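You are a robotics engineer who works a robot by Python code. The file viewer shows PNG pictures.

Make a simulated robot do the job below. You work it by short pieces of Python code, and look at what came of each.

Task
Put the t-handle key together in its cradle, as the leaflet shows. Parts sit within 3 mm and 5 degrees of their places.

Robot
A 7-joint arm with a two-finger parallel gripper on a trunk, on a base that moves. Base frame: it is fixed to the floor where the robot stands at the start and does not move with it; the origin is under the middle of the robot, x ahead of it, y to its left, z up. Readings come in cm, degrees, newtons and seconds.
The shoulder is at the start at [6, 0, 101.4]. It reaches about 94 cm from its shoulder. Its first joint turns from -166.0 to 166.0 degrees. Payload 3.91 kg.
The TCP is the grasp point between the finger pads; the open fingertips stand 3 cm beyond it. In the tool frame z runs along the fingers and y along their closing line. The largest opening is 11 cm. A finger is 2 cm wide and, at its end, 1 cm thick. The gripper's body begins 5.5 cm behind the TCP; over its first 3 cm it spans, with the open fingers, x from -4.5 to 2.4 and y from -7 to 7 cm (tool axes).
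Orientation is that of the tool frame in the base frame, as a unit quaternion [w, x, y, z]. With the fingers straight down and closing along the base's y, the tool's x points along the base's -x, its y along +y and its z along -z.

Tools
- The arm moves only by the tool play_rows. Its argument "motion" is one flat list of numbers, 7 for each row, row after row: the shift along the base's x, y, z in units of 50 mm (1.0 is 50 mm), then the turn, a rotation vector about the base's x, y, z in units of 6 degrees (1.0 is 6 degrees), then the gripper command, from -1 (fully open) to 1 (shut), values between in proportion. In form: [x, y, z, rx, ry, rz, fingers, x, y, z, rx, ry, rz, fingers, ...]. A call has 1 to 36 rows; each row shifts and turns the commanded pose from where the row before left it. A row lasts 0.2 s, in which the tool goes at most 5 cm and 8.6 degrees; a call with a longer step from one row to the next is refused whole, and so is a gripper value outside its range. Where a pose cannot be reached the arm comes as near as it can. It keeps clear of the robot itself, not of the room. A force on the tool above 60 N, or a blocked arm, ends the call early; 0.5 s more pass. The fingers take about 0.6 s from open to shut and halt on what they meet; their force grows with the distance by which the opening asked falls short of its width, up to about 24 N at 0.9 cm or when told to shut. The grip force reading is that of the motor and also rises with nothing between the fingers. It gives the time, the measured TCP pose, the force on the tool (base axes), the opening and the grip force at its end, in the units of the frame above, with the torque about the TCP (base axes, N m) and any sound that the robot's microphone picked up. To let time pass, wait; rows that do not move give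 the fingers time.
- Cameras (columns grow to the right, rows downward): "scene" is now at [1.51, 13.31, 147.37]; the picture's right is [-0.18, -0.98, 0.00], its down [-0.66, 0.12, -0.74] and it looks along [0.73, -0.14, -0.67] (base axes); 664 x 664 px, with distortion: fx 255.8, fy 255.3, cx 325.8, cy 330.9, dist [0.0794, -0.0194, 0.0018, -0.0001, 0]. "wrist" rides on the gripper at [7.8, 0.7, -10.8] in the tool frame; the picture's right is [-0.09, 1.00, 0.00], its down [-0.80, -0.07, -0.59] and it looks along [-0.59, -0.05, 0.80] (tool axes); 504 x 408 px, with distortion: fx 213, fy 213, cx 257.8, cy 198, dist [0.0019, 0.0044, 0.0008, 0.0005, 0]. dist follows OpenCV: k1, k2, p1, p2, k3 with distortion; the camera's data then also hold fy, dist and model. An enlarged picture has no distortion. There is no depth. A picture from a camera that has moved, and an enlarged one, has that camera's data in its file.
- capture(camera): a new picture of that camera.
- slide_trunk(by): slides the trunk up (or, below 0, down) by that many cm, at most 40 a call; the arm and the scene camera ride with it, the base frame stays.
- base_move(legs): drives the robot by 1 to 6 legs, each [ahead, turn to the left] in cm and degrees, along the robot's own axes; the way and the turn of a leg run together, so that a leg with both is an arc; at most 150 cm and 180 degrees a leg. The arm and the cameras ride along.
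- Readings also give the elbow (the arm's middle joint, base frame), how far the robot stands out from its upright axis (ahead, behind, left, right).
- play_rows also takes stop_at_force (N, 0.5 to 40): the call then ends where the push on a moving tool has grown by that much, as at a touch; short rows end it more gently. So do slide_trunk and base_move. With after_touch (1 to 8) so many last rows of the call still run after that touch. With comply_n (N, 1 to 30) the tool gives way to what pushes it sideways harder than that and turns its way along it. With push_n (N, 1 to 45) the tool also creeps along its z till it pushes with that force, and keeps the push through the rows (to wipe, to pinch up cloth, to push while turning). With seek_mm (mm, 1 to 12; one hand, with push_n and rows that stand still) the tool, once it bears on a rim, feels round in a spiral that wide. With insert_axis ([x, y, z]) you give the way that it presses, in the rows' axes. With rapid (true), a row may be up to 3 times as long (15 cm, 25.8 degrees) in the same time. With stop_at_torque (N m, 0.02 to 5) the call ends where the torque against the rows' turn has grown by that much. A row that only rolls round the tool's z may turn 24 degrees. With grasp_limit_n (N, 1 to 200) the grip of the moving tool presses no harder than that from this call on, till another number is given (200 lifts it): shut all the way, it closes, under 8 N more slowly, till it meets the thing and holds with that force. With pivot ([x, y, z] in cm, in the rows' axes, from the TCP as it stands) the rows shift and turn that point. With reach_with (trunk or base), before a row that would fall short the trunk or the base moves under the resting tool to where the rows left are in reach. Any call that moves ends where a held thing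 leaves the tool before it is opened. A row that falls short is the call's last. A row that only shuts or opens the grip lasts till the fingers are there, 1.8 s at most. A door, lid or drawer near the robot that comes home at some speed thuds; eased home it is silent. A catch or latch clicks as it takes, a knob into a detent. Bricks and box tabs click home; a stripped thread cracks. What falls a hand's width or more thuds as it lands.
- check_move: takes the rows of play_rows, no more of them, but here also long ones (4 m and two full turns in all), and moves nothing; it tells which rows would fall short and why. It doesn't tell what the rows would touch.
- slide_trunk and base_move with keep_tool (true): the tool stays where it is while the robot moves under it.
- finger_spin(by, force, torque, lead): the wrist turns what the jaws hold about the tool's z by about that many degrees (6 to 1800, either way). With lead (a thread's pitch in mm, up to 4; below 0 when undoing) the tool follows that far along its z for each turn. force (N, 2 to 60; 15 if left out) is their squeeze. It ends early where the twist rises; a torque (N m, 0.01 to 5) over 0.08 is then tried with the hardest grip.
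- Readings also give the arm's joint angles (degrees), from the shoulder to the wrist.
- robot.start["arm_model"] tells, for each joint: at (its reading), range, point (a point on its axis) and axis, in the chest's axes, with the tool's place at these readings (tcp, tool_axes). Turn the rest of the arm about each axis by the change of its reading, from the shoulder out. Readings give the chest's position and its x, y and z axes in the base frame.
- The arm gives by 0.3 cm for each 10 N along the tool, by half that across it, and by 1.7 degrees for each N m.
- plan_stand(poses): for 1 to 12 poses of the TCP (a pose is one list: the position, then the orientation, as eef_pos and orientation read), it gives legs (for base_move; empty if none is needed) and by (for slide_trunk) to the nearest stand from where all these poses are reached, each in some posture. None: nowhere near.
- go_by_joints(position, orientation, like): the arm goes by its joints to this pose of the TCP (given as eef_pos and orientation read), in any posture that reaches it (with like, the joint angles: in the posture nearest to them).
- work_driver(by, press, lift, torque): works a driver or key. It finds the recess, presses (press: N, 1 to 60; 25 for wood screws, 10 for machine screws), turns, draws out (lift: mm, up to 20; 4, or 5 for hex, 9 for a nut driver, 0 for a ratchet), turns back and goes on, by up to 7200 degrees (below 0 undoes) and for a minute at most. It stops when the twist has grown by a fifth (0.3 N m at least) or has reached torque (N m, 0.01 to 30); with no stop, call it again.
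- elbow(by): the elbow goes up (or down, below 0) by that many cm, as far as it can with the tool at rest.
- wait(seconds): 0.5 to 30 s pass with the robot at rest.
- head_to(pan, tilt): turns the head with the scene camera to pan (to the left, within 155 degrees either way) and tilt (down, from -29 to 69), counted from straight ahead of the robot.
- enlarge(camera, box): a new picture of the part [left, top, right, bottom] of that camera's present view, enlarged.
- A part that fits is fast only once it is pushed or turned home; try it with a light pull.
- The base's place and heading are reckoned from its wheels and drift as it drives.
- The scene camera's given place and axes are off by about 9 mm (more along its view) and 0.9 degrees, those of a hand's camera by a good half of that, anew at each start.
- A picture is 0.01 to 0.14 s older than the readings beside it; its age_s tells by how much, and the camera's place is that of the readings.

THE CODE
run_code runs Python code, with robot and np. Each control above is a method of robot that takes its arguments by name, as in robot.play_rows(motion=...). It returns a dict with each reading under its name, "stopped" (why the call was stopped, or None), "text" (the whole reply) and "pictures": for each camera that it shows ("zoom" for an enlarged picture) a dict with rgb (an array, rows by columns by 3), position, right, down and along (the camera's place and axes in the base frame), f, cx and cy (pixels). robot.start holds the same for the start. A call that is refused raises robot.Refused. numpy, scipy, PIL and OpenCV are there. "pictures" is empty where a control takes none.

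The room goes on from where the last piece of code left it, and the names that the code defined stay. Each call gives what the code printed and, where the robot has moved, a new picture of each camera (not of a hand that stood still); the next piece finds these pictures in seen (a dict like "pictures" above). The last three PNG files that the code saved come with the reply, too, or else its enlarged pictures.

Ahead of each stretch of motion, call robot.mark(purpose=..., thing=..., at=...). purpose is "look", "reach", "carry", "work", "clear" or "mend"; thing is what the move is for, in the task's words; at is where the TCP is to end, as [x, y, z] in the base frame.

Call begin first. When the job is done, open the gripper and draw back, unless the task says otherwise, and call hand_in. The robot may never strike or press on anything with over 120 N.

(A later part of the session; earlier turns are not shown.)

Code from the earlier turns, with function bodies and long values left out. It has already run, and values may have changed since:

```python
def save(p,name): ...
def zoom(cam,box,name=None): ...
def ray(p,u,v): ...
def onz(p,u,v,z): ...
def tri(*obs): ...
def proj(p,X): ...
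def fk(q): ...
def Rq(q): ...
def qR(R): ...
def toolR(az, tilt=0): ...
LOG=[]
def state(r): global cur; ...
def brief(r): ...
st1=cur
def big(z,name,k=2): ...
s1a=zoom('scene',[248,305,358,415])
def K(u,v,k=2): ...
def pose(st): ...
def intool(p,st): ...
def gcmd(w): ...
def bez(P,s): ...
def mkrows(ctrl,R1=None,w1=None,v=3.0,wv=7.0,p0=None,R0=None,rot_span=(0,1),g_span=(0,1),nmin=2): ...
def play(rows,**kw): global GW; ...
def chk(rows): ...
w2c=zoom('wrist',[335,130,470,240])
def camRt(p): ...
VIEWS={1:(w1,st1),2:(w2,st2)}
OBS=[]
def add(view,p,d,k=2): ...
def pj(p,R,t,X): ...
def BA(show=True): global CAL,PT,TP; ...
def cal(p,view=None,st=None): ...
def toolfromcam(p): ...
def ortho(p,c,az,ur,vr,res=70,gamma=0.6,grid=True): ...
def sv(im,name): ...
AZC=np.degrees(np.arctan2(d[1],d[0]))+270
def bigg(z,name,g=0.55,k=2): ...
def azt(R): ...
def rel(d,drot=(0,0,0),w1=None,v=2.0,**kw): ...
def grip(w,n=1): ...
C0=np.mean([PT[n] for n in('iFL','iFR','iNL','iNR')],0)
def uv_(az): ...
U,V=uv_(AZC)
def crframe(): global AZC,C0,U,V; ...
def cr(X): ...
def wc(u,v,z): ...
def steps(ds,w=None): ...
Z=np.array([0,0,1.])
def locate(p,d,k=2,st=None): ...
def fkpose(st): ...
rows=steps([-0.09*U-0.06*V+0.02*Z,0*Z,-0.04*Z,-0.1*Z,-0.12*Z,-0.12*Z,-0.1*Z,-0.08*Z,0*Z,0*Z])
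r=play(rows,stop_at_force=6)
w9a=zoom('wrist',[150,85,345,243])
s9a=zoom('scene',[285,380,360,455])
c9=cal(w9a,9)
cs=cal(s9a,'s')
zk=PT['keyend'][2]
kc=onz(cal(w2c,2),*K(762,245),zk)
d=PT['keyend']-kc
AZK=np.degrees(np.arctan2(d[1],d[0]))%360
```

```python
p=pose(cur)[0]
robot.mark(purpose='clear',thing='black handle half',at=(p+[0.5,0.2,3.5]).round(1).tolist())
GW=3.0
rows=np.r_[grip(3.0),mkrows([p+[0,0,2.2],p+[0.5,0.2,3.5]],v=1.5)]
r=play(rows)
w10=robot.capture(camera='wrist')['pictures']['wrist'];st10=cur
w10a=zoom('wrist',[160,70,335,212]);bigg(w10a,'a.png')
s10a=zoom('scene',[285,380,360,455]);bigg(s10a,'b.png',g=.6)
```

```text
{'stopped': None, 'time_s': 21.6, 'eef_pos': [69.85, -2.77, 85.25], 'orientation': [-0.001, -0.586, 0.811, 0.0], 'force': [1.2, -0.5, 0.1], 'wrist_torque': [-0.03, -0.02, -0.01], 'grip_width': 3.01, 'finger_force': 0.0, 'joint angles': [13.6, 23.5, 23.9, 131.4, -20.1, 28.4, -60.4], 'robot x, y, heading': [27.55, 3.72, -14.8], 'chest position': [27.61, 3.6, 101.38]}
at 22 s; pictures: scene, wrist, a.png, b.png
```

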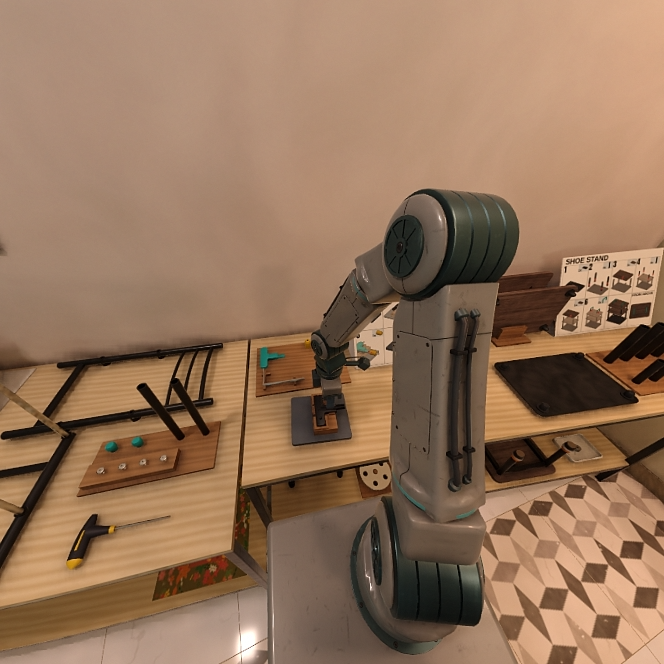

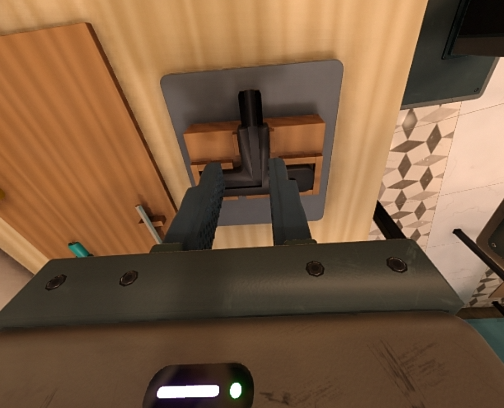

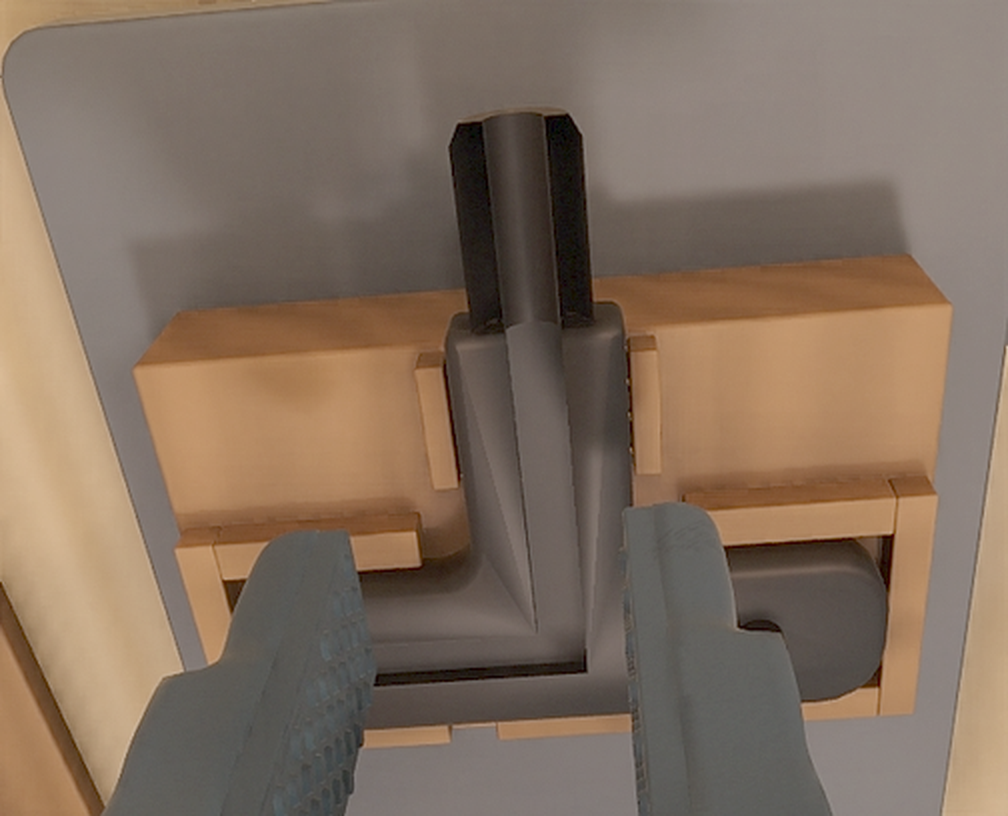

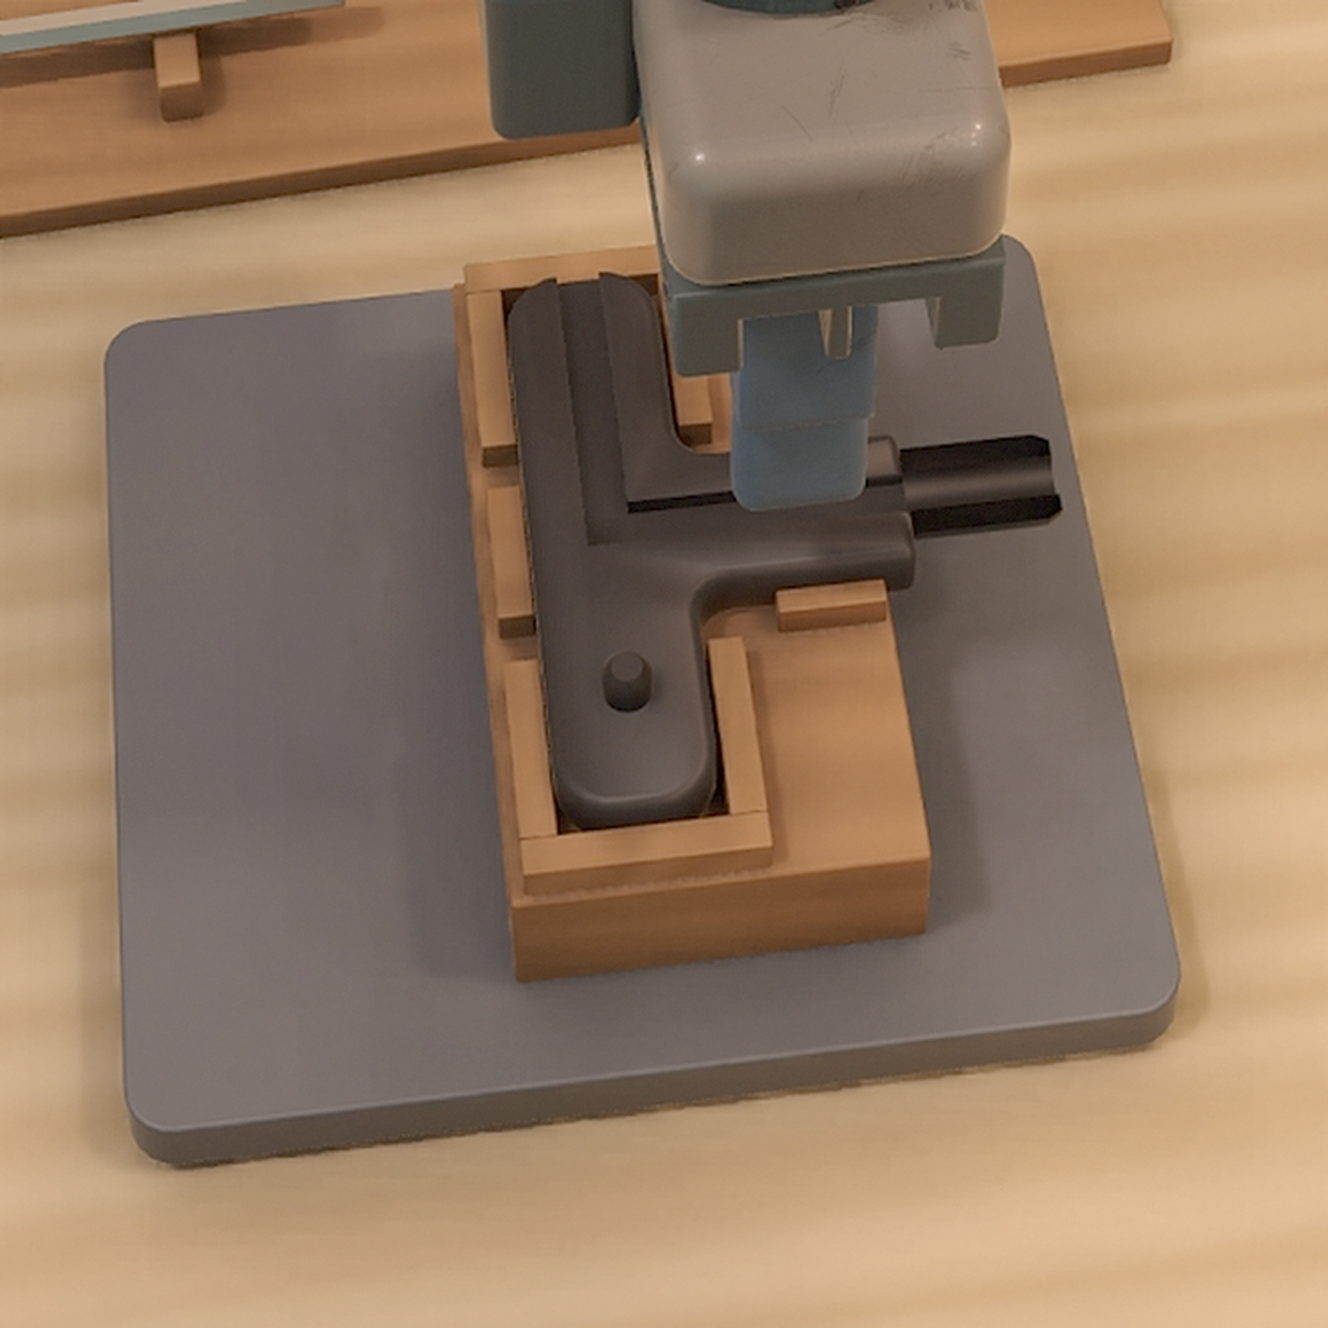

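```python
VIEWS[10]=(w10,st10)
add(10,w10a,{'blkNR':(953,302),'blkFR':(133,368),'blkNRb':(912,254),'wNR':(937,494),'wFR':(175,547),'iNR':(893,533),'iFR':(222,581),'s1':(657,348),'s2':(415,369),'s1b':(661,472),'g1':(422,564),'wNL':(914,714),'Bchan':(586,672),'Bchanin':(538,634),'Bnk3':(457,124),'Bnk4':(569,114),'Bnk1':(482,122),'Bnk2':(544,116)})
add('s',s10a,{'Bchan':(589-1.5,544),'Bchanin':(628-1.5,502),'Bnk3':(1049-1.5,442),'Bnk4':(1062-1.5,511)})
BA(False);crframe()
print(C0,AZC,{n:cr(PT[n]).round(2).tolist() for n in ['Bchan','Bchanin','Bnk3','Bnk4','blkNR','bNR','keyend','chan']})
KU,KV=uv_(254.6);kc=PT['keyend']-13.58*KU;print(kc)
tg=kc+8.72*KU;tg[2]=PT['keyend'][2]+2.5;print(tg)
robot.mark(purpose='reach',thing='hex key',at=tg.round(1).tolist())
p=pose(cur)[0]
rows=mkrows([p+[6,2.5,1.5],tg+[0,0,8],tg+[0,0,2.0]],toolR(254.6),2.2)
r=play(rows)
w11=robot.capture(camera='wrist')['pictures']['wrist'];st11=cur
w11a=zoom('wrist',[125,60,365,254]);bigg(w11a,'a.png',g=.8)
s11a=zoom('scene',[250,335,325,410]);bigg(s11a,'b.png',g=.8,k=1)
```

```text
cost 107.40946218996712 n 217
wrist rot [ 0.04  0.09 -0.21] +- [0.09 0.09 0.06] pos [ 7.22  1.46 -9.82] +- [0.04 0.03 0.07] nom [  7.72   0.65 -10.87]
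scene [0.32 0.46 0.05] [ 0.12  0.51 -1.18] fp [-0.02  0.08 -0.01]
view 1 [0.05 0.05 0.14] [ 0.02 -0.03 -0.01]
view 2 [-0.09 -0.02 -0.01] [0.08 0.05 0.02]
view 3 [ 0.    0.02 -0.08] [-0.08 -0.01  0.07]
view 5 [0.08 0.11 0.02] [-0.11 -0.01  0.03]
view 10 [-0.03 -0.06 -0.02] [-0.    0.01 -0.1 ]
big: [('s', 's1', [0.3, -1.6]), (1, 'bNR', [1.7, -0.3]), (2, 'bNR', [-1.4, 1.5]), (10, 'g1', [-2.8, -16.3])]
[70.23  0.15 78.51] 251.40982405755716 {'Bchan': [-0.37, -0.35, 79.04], 'Bchanin': [0.36, 0.34, 79.03], 'Bnk3': [7.47, 0.63, 79.04], 'Bnk4': [7.47, -0.69, 79.04], 'blkNR': [4.5, -5.78, 77.8], 'bNR': [12.19, 11.89, 74.41], 'keyend': [-3.66, 13.79, 76.13], 'chan': [3.1, 25.12, 75.93]}
[88.07 12.32 76.13]
[85.76  3.91 78.63]
{'stopped': None, 'time_s': 24.0, 'eef_pos': [85.67, 3.84, 80.49], 'orientation': [-0.001, -0.607, 0.795, 0.001], 'force': [-1.0, 0.0, -0.5], 'wrist_torque': [-0.01, -0.05, 0.02], 'grip_width': 2.14, 'finger_force': 0.0, 'joint angles': [-1.1, 44.5, 21.5, 100.8, -23.8, 39.2, -53.9], 'robot x, y, heading': [27.55, 3.72, -14.8], 'chest position': [27.61, 3.6, 101.38]}
at 24 s; pictures: scene, wrist, a.png, b.png
```

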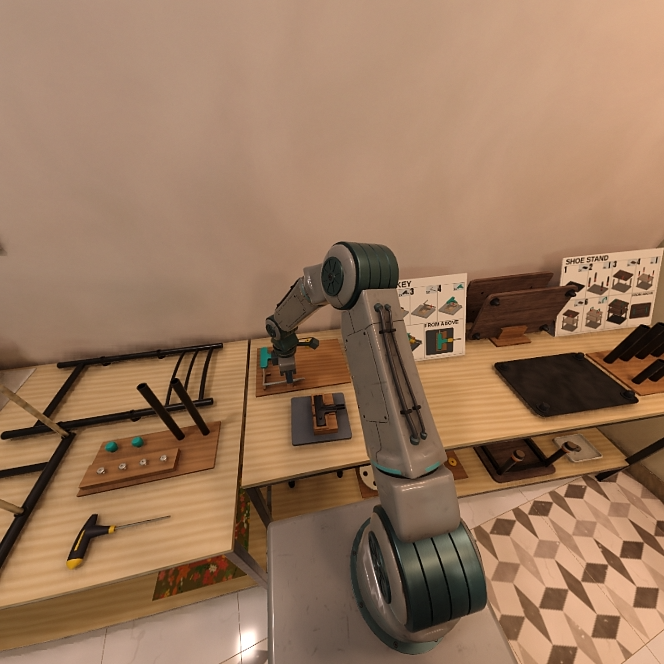

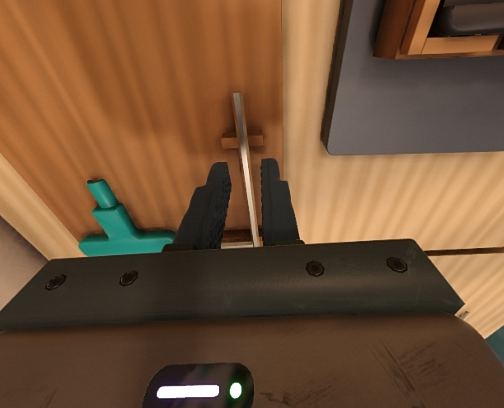

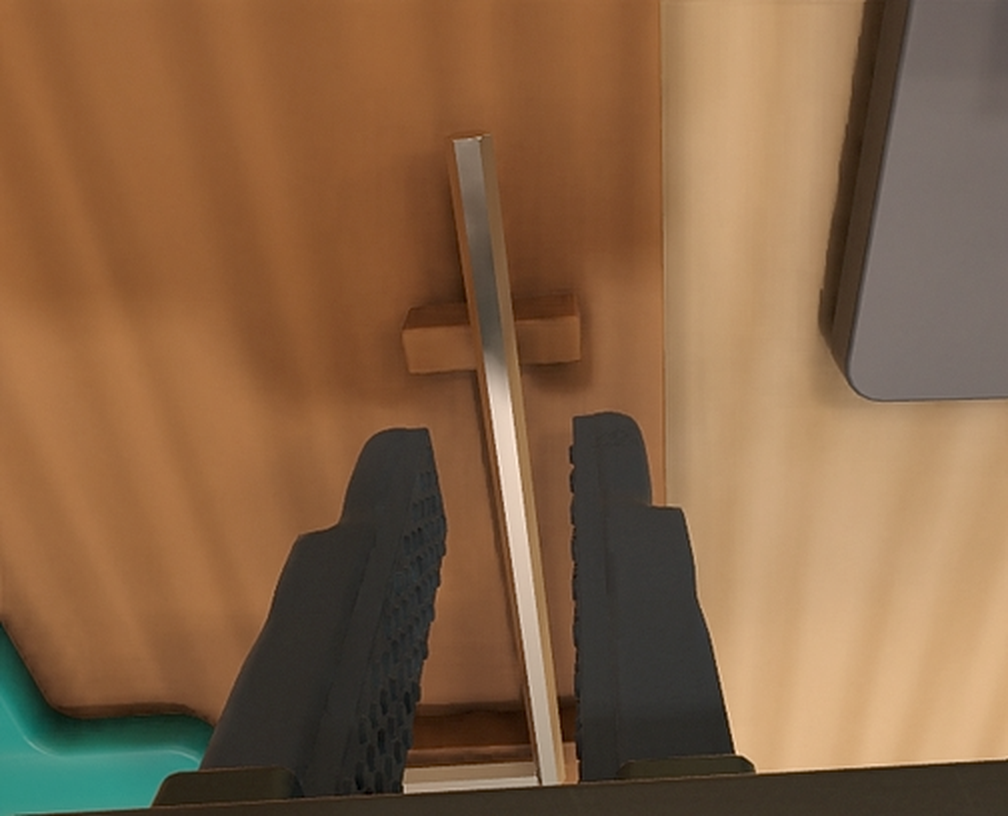

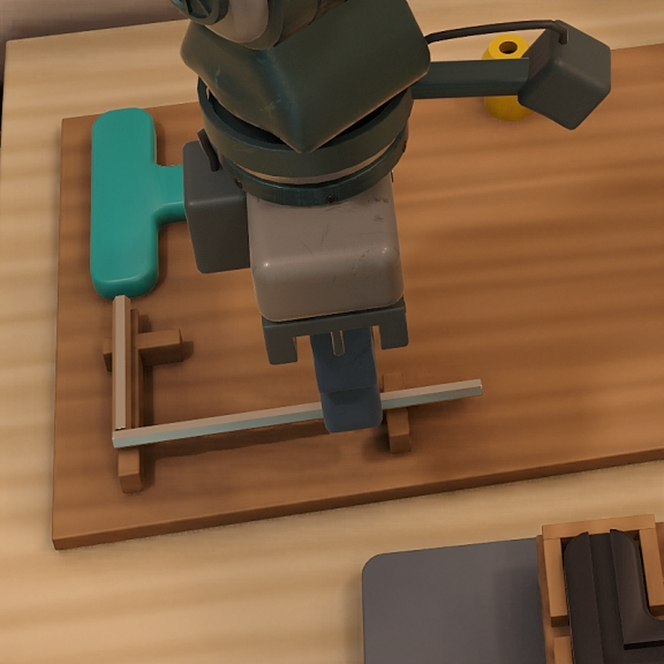

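```python
OBS=[(o[0],o[1],'g2',o[3],o[4]) if (o[0]==10 and o[2]=='g1') else o for o in OBS]
w11b=zoom('wrist',[364,0,504,113]);bigg(w11b,'a.png',g=.7)
w11c=zoom('wrist',[195,82,285,155]);bigg(w11c,'b.png',g=.7)
w11d=zoom('wrist',[65,168,180,261]);bigg(w11d,'c.png',g=.7)
```

```text
at 24 s; pictures: a.png, b.png, c.png
```

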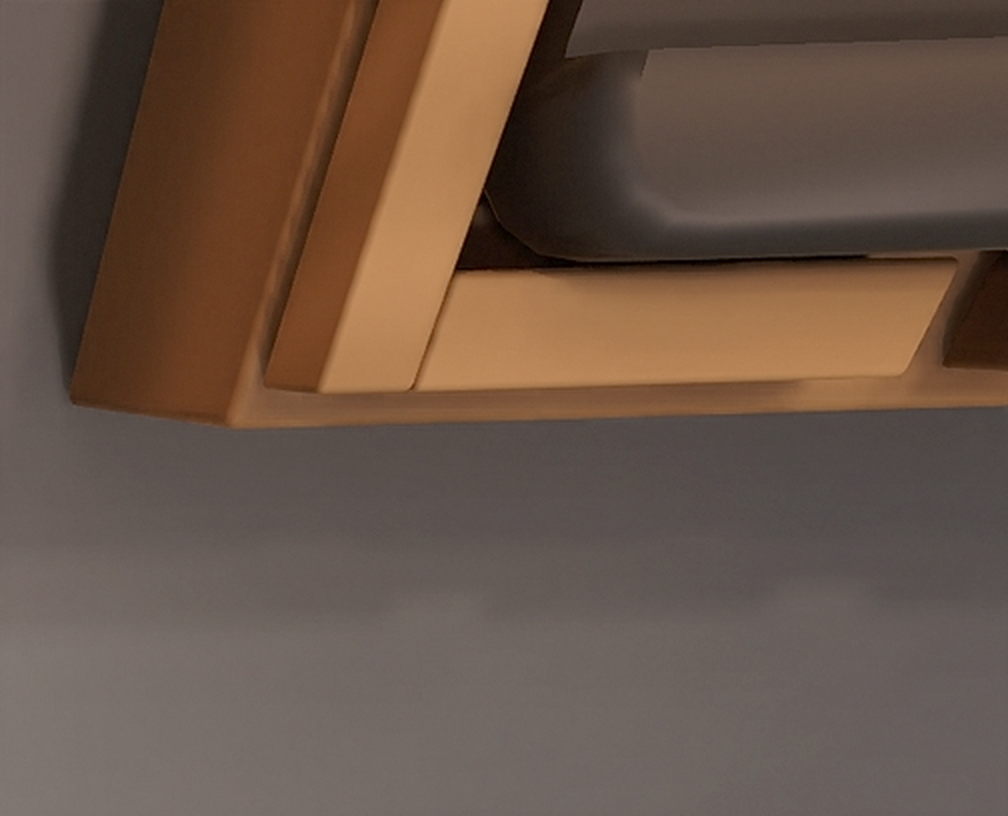

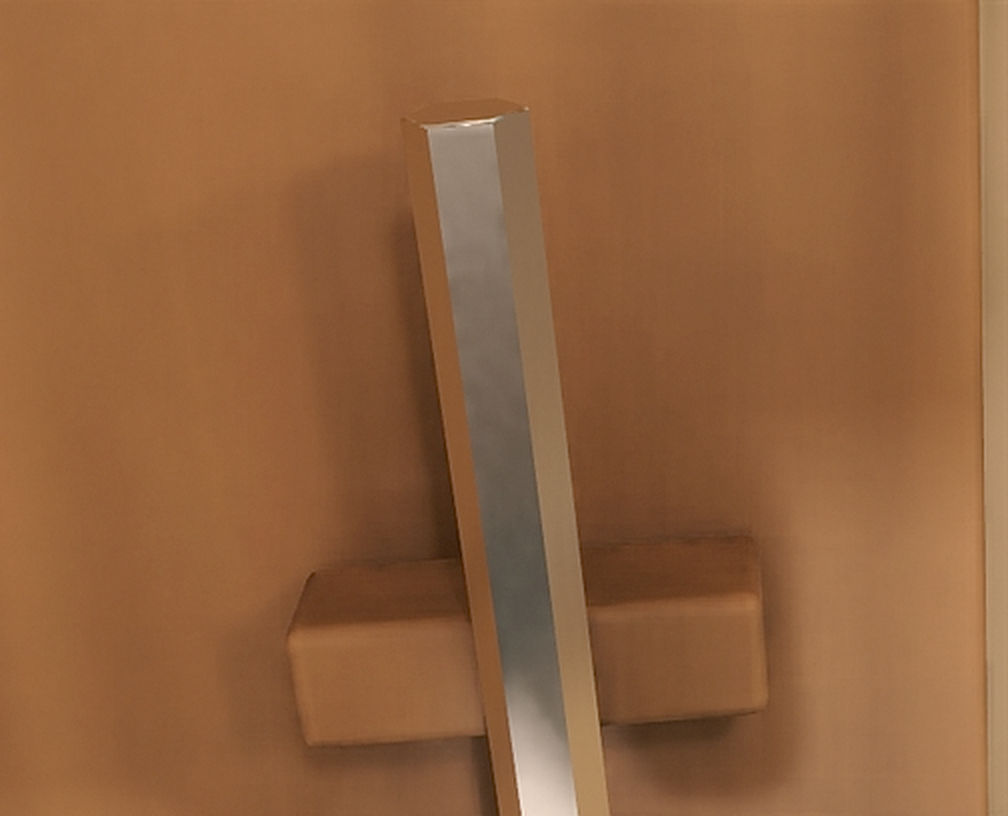

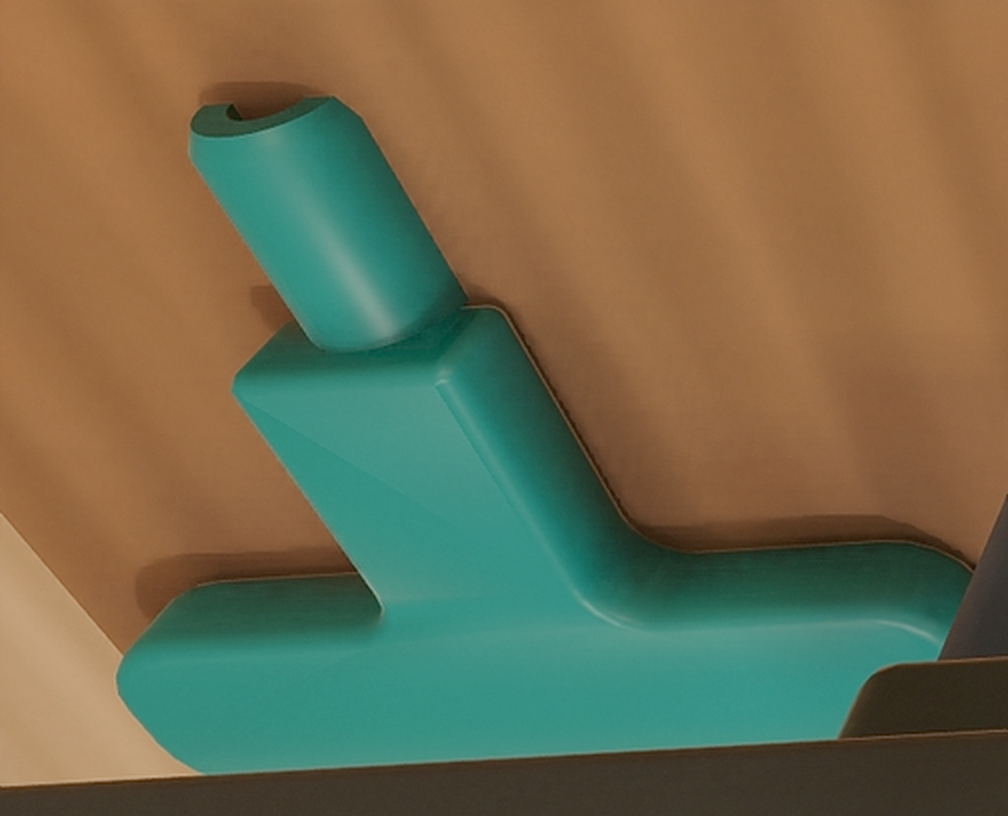

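```python
VIEWS[11]=(w11,st11)
add(11,w11b,{'wFL':(319,393),'iFL':(456,270),'f1':(960,256),'f2':(904,374)})
add(11,w11c,{'keyend':(466,112)})
BA(False);crframe()
print({n:PT[n].round(2).tolist() for n in ['keyend','bNR','ytop','Bchan']})
R,t=TP[11];print(t,azt(R))
ke=PT['keyend'];print('key end in tool',R.T@(ke-t))
c=cal(w11a,11)
a=onz(c,*K(467.5,139),ke[2]+.29);b=onz(c,*K(547.5,775),ke[2]+.29);d=a-b;print(R.T@(a-t),R.T@(b-t),np.degrees(np.arctan2(d[1],d[0]))%360)
c2=cal(w11c,11);print('rest',R.T@(onz(c2,*K(306,746),ke[2]-.29)-t),R.T@(onz(c2,*K(767,711),ke[2]-.29)-t))
print('AC',np.linalg.norm(onz(c2,*K(400,118),ke[2])-onz(c2,*K(531,107),ke[2])))
cg=cal(w11d,11);zb=PT['bNR'][2]
print('green neck',onz(cg,*K(204,105),zb),onz(cg,*K(334,96),zb))
sv(ortho(cg,[100.6,8.8,zb+1.25],254.6,(-3,9),(-6.5,6.5),res=60),'a.png')
sv(ortho(cal(s1a,'s'),[100.6,8.8,zb+1.25],254.6,(-3,9),(-6.5,6.5),res=60),'b.png')
```

```text
cost 64.3038908862778 n 233
wrist rot [ 0.07  0.03 -0.22] +- [0.09 0.09 0.06] pos [ 7.21  1.48 -9.81] +- [0.03 0.03 0.07] nom [  7.72   0.64 -10.87]
scene [0.34 0.48 0.06] [ 0.22  0.44 -1.35] fp [-0.03  0.07 -0.01]
view 1 [0.06 0.05 0.14] [ 0.04 -0.01 -0.01]
view 2 [-0.11 -0.02  0.01] [0.07 0.05 0.01]
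view 3 [-0.01  0.04 -0.08] [-0.09 -0.04  0.07]
view 5 [0.06 0.1  0.01] [-0.11 -0.03  0.04]
view 10 [-0.04 -0.07 -0.  ] [-0.01 -0.   -0.09]
view 11 [ 0.05  0.03 -0.05] [ 0.04  0.04 -0.02]
big: [('s', 's1', [0.3, -1.5]), (1, 'bNR', [1.7, -0.3]), (2, 'bNR', [-1.3, 1.6])]
{'keyend': [84.46, -0.8, 76.13], 'bNR': [77.6, -15.21, 74.44], 'ytop': [99.56, -8.3, 77.87], 'Bchan': [70.01, 0.57, 79.09]}
[85.71  3.88 80.47] [254.68  -0.02   0.21]
key end in tool [ 4.85 -0.05  4.35]
[ 4.85 -0.04  4.06] [-8.45 -0.13  4.06] 254.27635385464768
rest [ 1.22 -1.64  4.63] [1.2  1.33 4.64]
AC 0.7124272814904957
green neck [99.54  1.36 74.44] [98.25  1.72 74.44]
at 24 s; pictures: a.png, b.png
```

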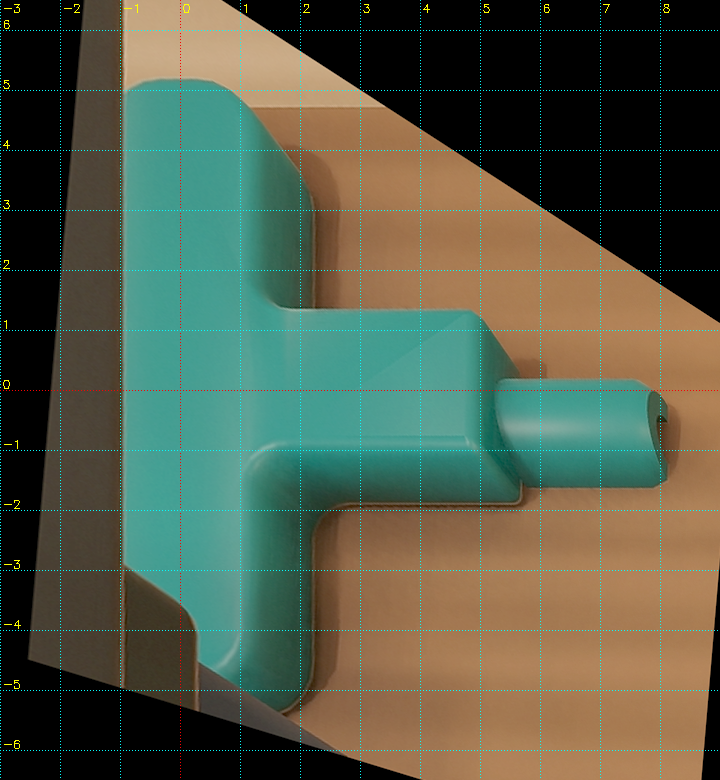

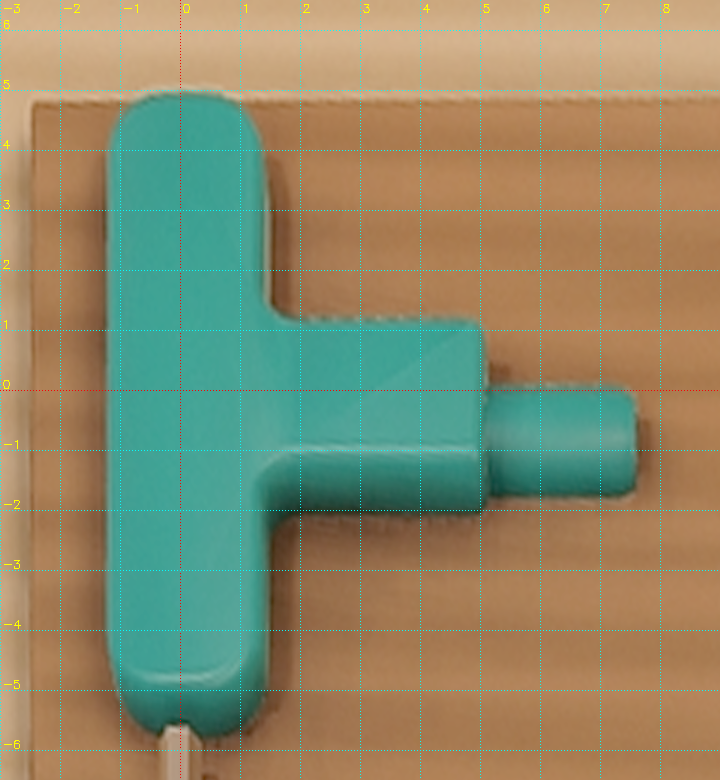

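```python
rows=np.r_[rel(0.07*KV-0.04*KU-1.8*Z,(0,0,-0.25),v=0.8),grip(2.2),grip(0)]
r=play(rows)
w12=robot.capture(camera='wrist')['pictures']['wrist'];st12=cur
w12a=zoom('wrist',[125,60,365,254]);bigg(w12a,'a.png',g=.8)
s12a=zoom('scene',[250,335,325,410]);bigg(s12a,'b.png',g=.8,k=1)
```

```text
{'stopped': None, 'time_s': 25.7, 'eef_pos': [85.79, 3.98, 78.82], 'orientation': [-0.001, -0.604, 0.797, 0.001], 'force': [-0.2, 0.5, -0.2], 'wrist_torque': [-0.07, 0.0, 0.02], 'grip_width': 0.56, 'finger_force': 24.1, 'joint angles': [-1.9, 46.4, 20.4, 100.9, -24.5, 37.3, -52.9], 'robot x, y, heading': [27.55, 3.72, -14.8], 'chest position': [27.63, 3.6, 101.38]}
at 26 s; pictures: scene, wrist, a.png, b.png
```

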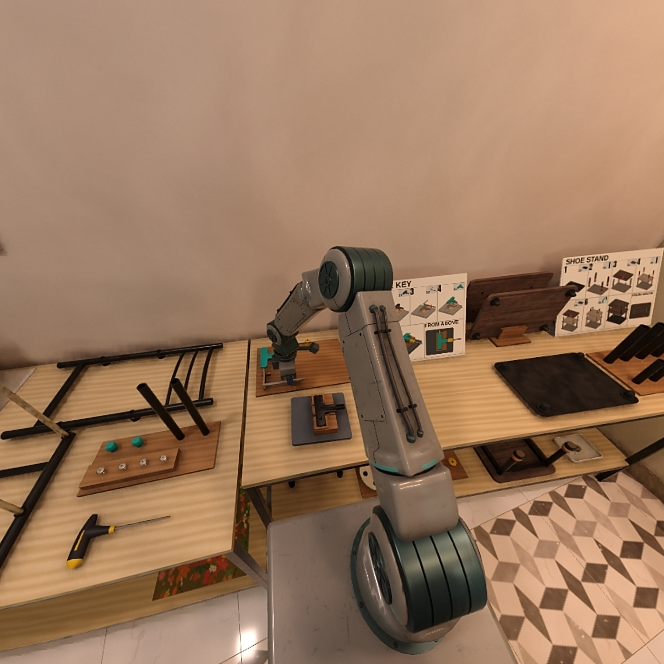

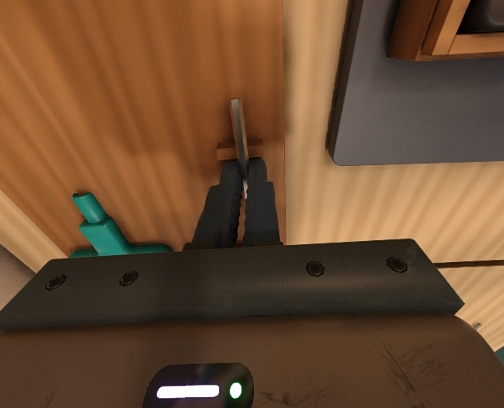

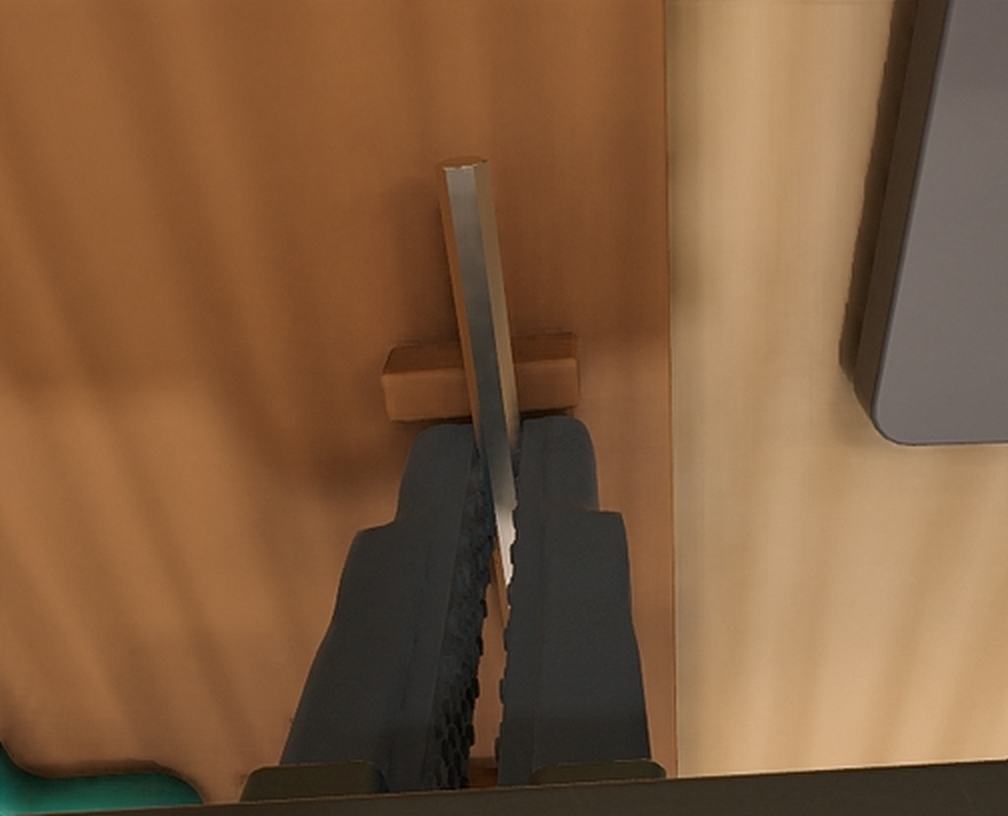

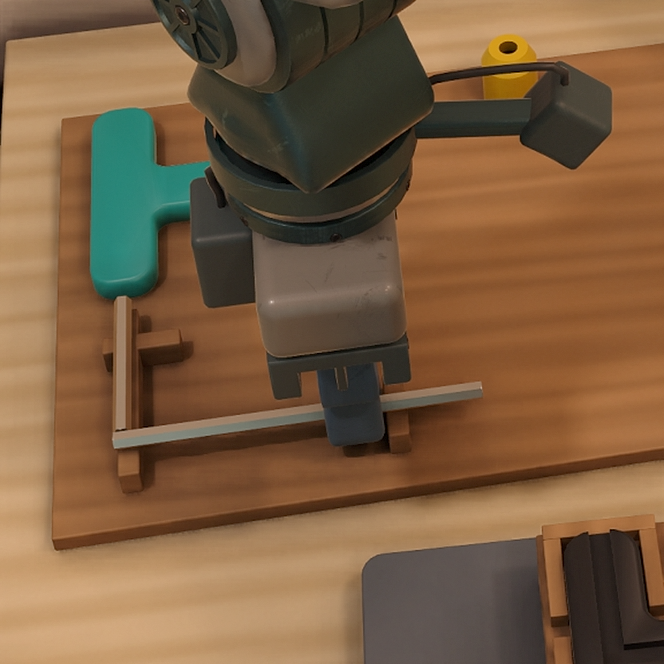

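```python
tg=wc(8.72,-0.02,81.6)
robot.mark(purpose='carry',thing='hex key',at=tg.round(1).tolist())
p=pose(cur)[0]
rows=mkrows([p+[0,0,8.5],tg+[1.5,1,7],tg+[0,0,1.2]],toolR(AZC-0.2),0,rot_span=(0.15,0.9),v=2.8)
print(len(rows))
r=play(rows)
w13=robot.capture(camera='wrist')['pictures']['wrist'];st13=cur
w13a=zoom('wrist',[145,90,350,256]);bigg(w13a,'a.png',g=.7)
s13a=zoom('scene',[300,370,375,445]);bigg(s13a,'b.png',g=.7)
print(cr(pose(cur)[0]),cr(fkpose(cur)[0]))
```

```text
13
{'stopped': None, 'time_s': 28.8, 'eef_pos': [67.48, -8.24, 82.74], 'orientation': [0.0, -0.582, 0.814, 0.001], 'force': [0.2, 0.5, -0.4], 'wrist_torque': [-0.03, 0.0, 0.03], 'grip_width': 0.56, 'finger_force': 23.8, 'joint angles': [20.3, 25.9, 20.6, 134.1, -22.8, 23.0, -66.5], 'robot x, y, heading': [27.55, 3.72, -14.8], 'chest position': [27.62, 3.59, 101.39]}
[ 8.78  0.06 82.74] [ 8.85 -0.01 82.71]
at 29 s; pictures: scene, wrist, a.png, b.png
```

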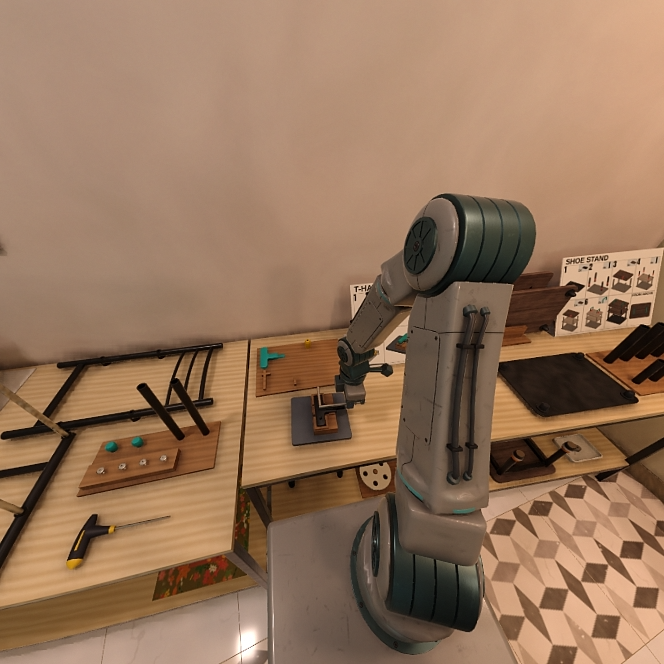

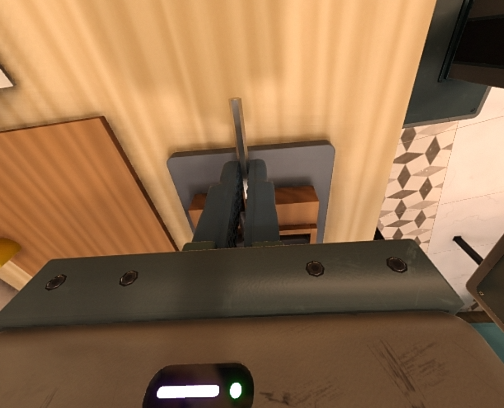

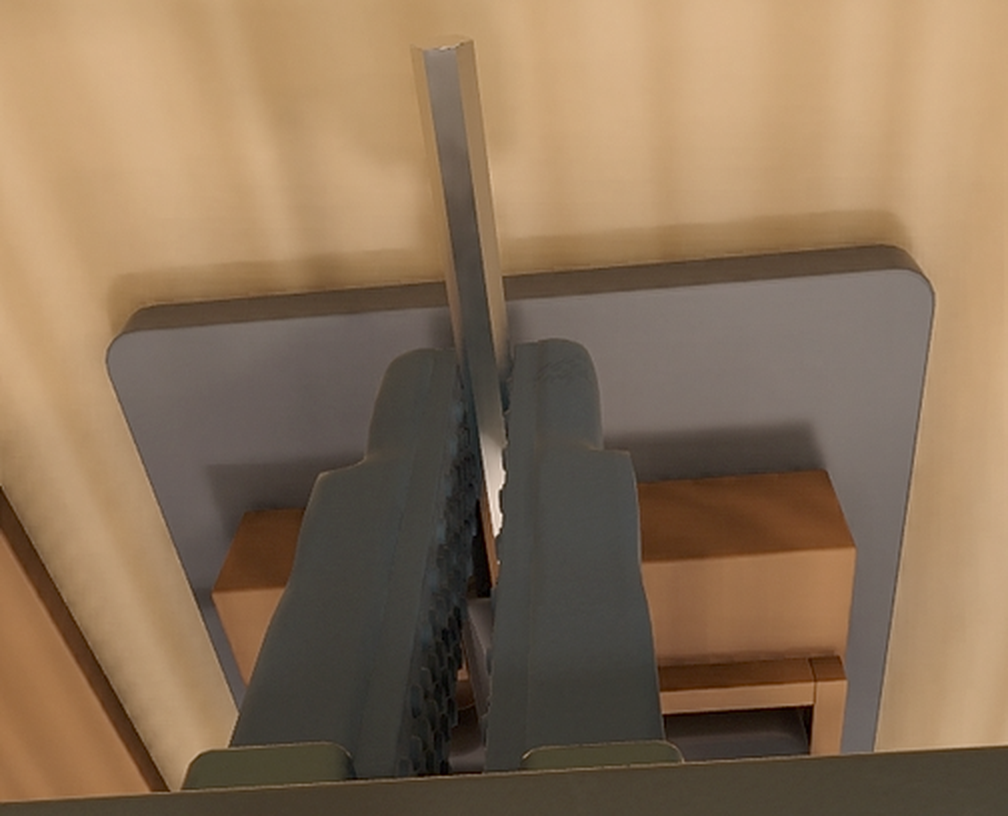

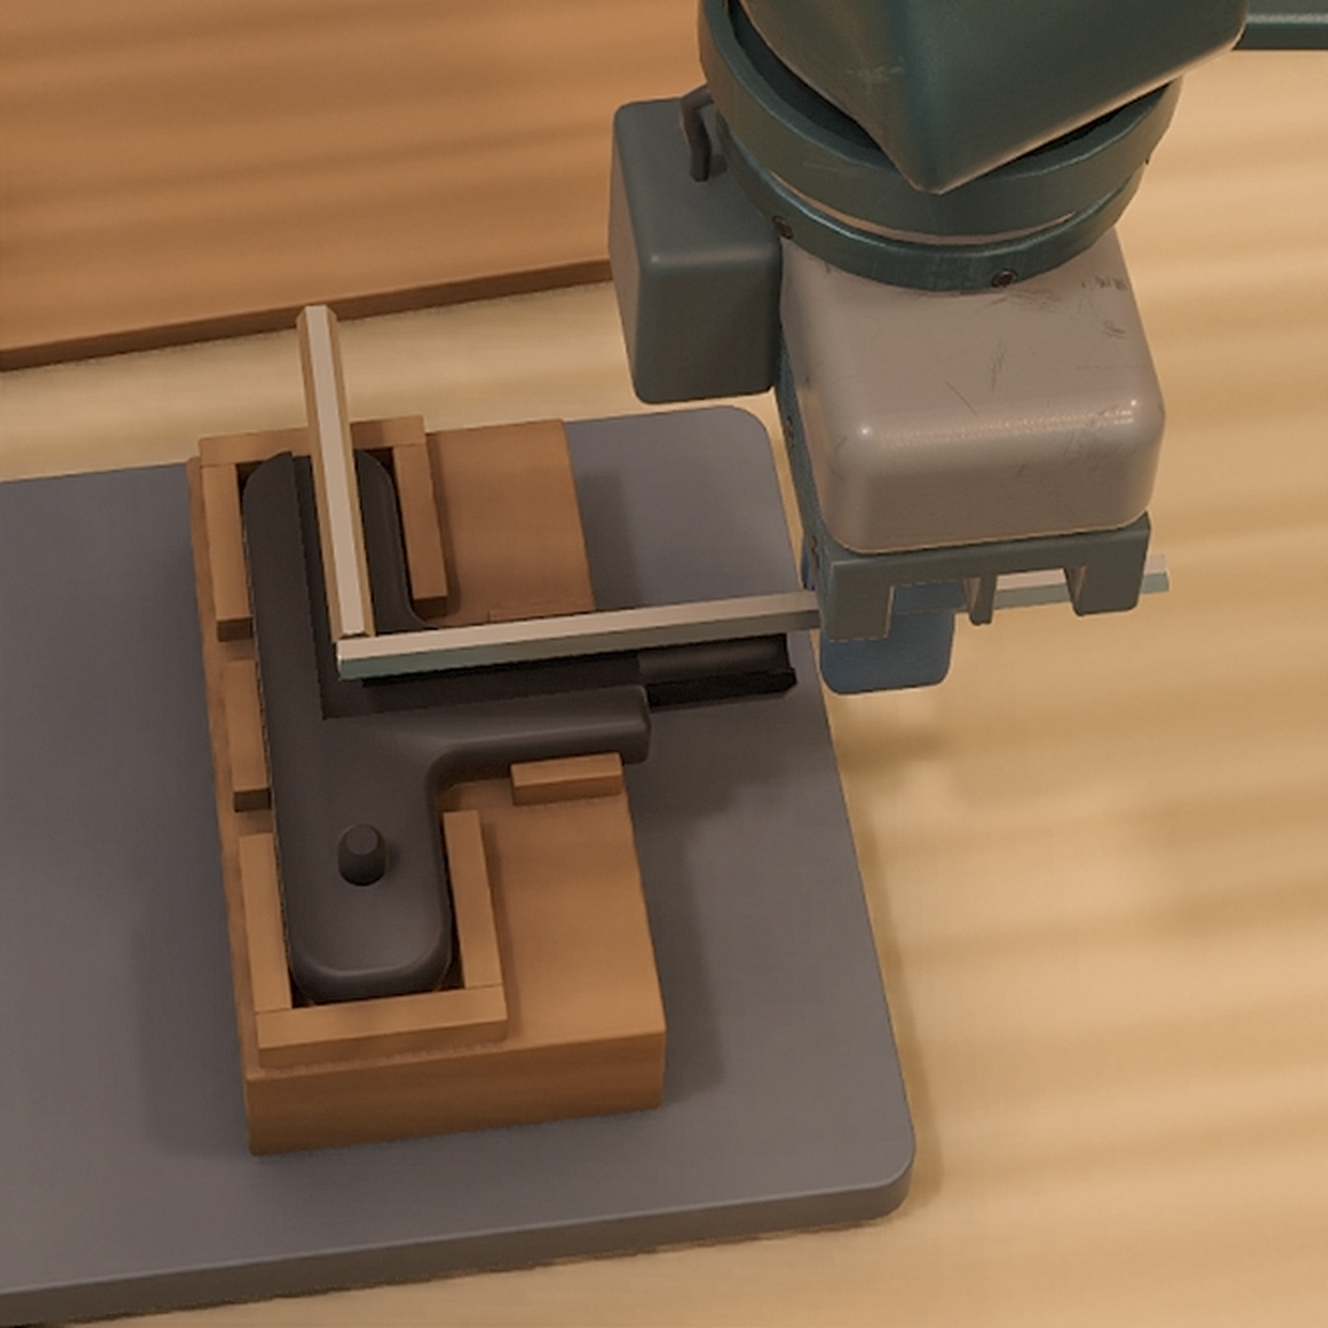

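```python
TP[13]=locate(w13a,{'blkNR':(857,545),'blkFR':(210,591),'blkNRb':(827,470),'wNR':(847,679),'iNR':(813,705)})
c13=cal(w13a,13);cs=cal(s13a,'s')
print('scene check',[(proj(cs,PT[n])[0]*2+.5).round(1).tolist() for n in('blkNR','wFL','iNL','Bchan')])
X,e=tri((c13,*K(442,48)),(cs,*K(1166,562)));print('end top',cr(X),e)
zt=X[2]
for z in (zt,zt-.1,zt-.2):
    print(round(z,2),'corner top',cr(onz(cs,*K(338,650),z)),'short arm',cr(onz(cs,*K(351,630),z)),cr(onz(cs,*K(316,306),z)),'mid',cr(onz(cs,*K(800,600),z)),'wrist mid',cr(onz(c13,*K(480,350),z)))
sv(ortho(cs,wc(0,0,zt),AZC,(-3,14.5),(-6.5,8),res=60),'a.png')
ct=cal(w13a,'tool');ct0=cal(w12a,'tool');print(onz(ct,*K(442,48),2.2),onz(ct0,*K(460,167),2.2))
```

```text
tool [ 8.75 -0.03 82.61] [251.16  -0.03   0.09] reading [ 8.78  0.06 82.74] maxres 1.3
scene check [[665.6, 1030.3], [199.0, 438.7], [290.9, 1008.5], [324.2, 717.1]]
end top [13.65 -0.12 80.64] [0.006790234428676624, 0.0067902344286605186]
80.64 corner top [-0.1  -0.1  80.64] short arm [ 0.15  0.24 80.64] [ 0.23  6.66 80.64] mid [ 7.52 -0.1  80.64] wrist mid [10.18 -0.06 80.64]
80.54 corner top [-0.1  -0.04 80.54] short arm [ 0.15  0.3  80.54] [ 0.23  6.73 80.54] mid [ 7.54 -0.04 80.54] wrist mid [10.13 -0.05 80.54]
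80.44 corner top [-0.09  0.02 80.44] short arm [ 0.16  0.36 80.44] [ 0.24  6.8  80.44] mid [ 7.55  0.02 80.44] wrist mid [10.08 -0.04 80.44]
[4.85 0.04 2.2 ] [4.86 0.02 2.2 ]
at 29 s; pictures: a.png
```

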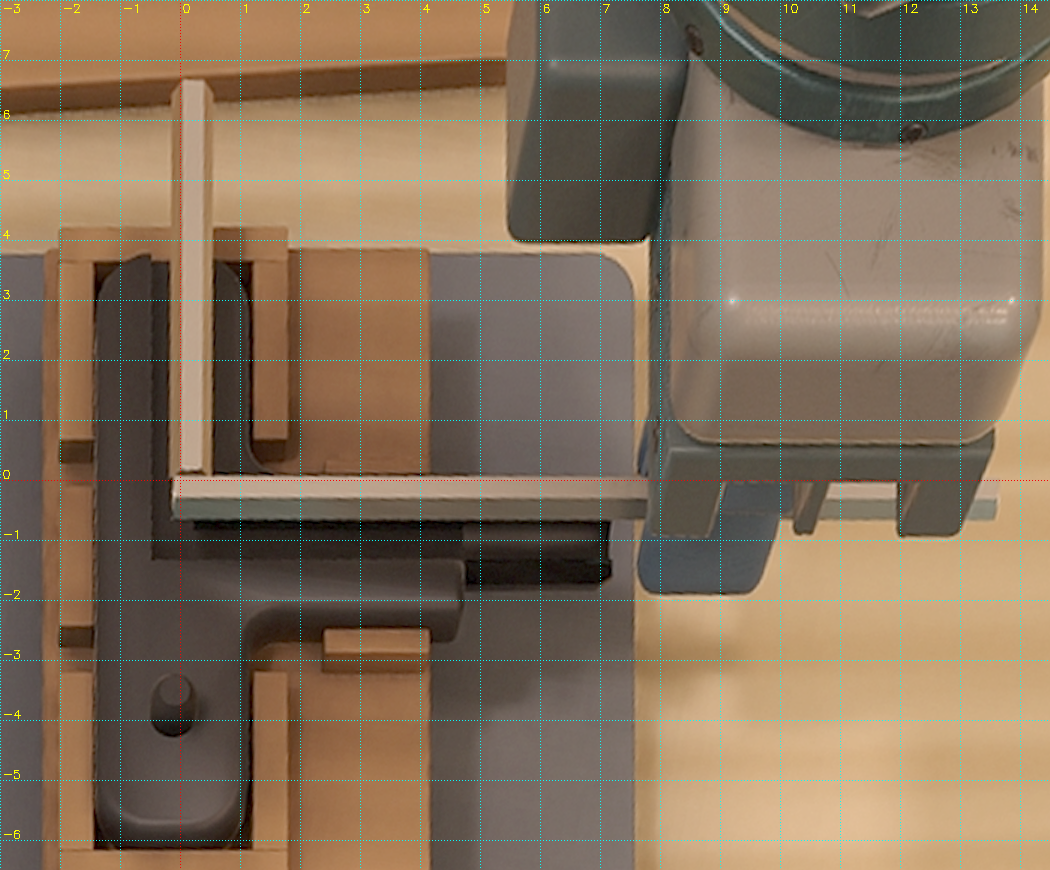

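```python
def cmdchain():
    p=pose(st1)[0].copy()
    for rows,kw,st in LOG: p+=rows[:,:3].sum(0)*5
    return cr(p)
cc=cmdchain();print('cmd',cc)
# on a slow descent the hand ended 0.07 short of the command along u before
du=np.clip((8.75-0.14+0.06)-cc[0],-0.15,0.02);print(du)
rows=steps([du*U+0.04*V-0.2*Z,-0.3*Z,-0.2*Z]);rows[0,5]=0.4/6
r=play(rows,stop_at_force=3)
w14=robot.capture(camera='wrist')['pictures']['wrist'];st14=cur
w14a=zoom('wrist',[145,90,350,256]);bigg(w14a,'a.png',g=.7)
s14a=zoom('scene',[300,370,375,445])
sv(ortho(cal(s14a,'s'),wc(0,0,79.85),AZC,(-3,14.5),(-6.5,8),res=60),'b.png')
print(cr(pose(cur)[0]),cr(fkpose(cur)[0]))
```

```text
cmd [ 8.72 -0.13 80.56]
-0.04784350273252791
{'stopped': None, 'time_s': 29.7, 'eef_pos': [67.34, -8.17, 81.96], 'orientation': [0.0, -0.586, 0.81, 0.0], 'force': [0.1, 0.1, 0.3], 'wrist_torque': [-0.02, 0.0, 0.0], 'grip_width': 0.56, 'finger_force': 24.2, 'joint angles': [19.3, 27.0, 19.7, 134.1, -23.8, 22.0, -65.9], 'robot x, y, heading': [27.55, 3.72, -14.8], 'chest position': [27.62, 3.6, 101.38]}
[ 8.76 -0.09 81.96] [ 8.73 -0.03 81.97]
at 30 s; pictures: scene, wrist, a.png, b.png
```

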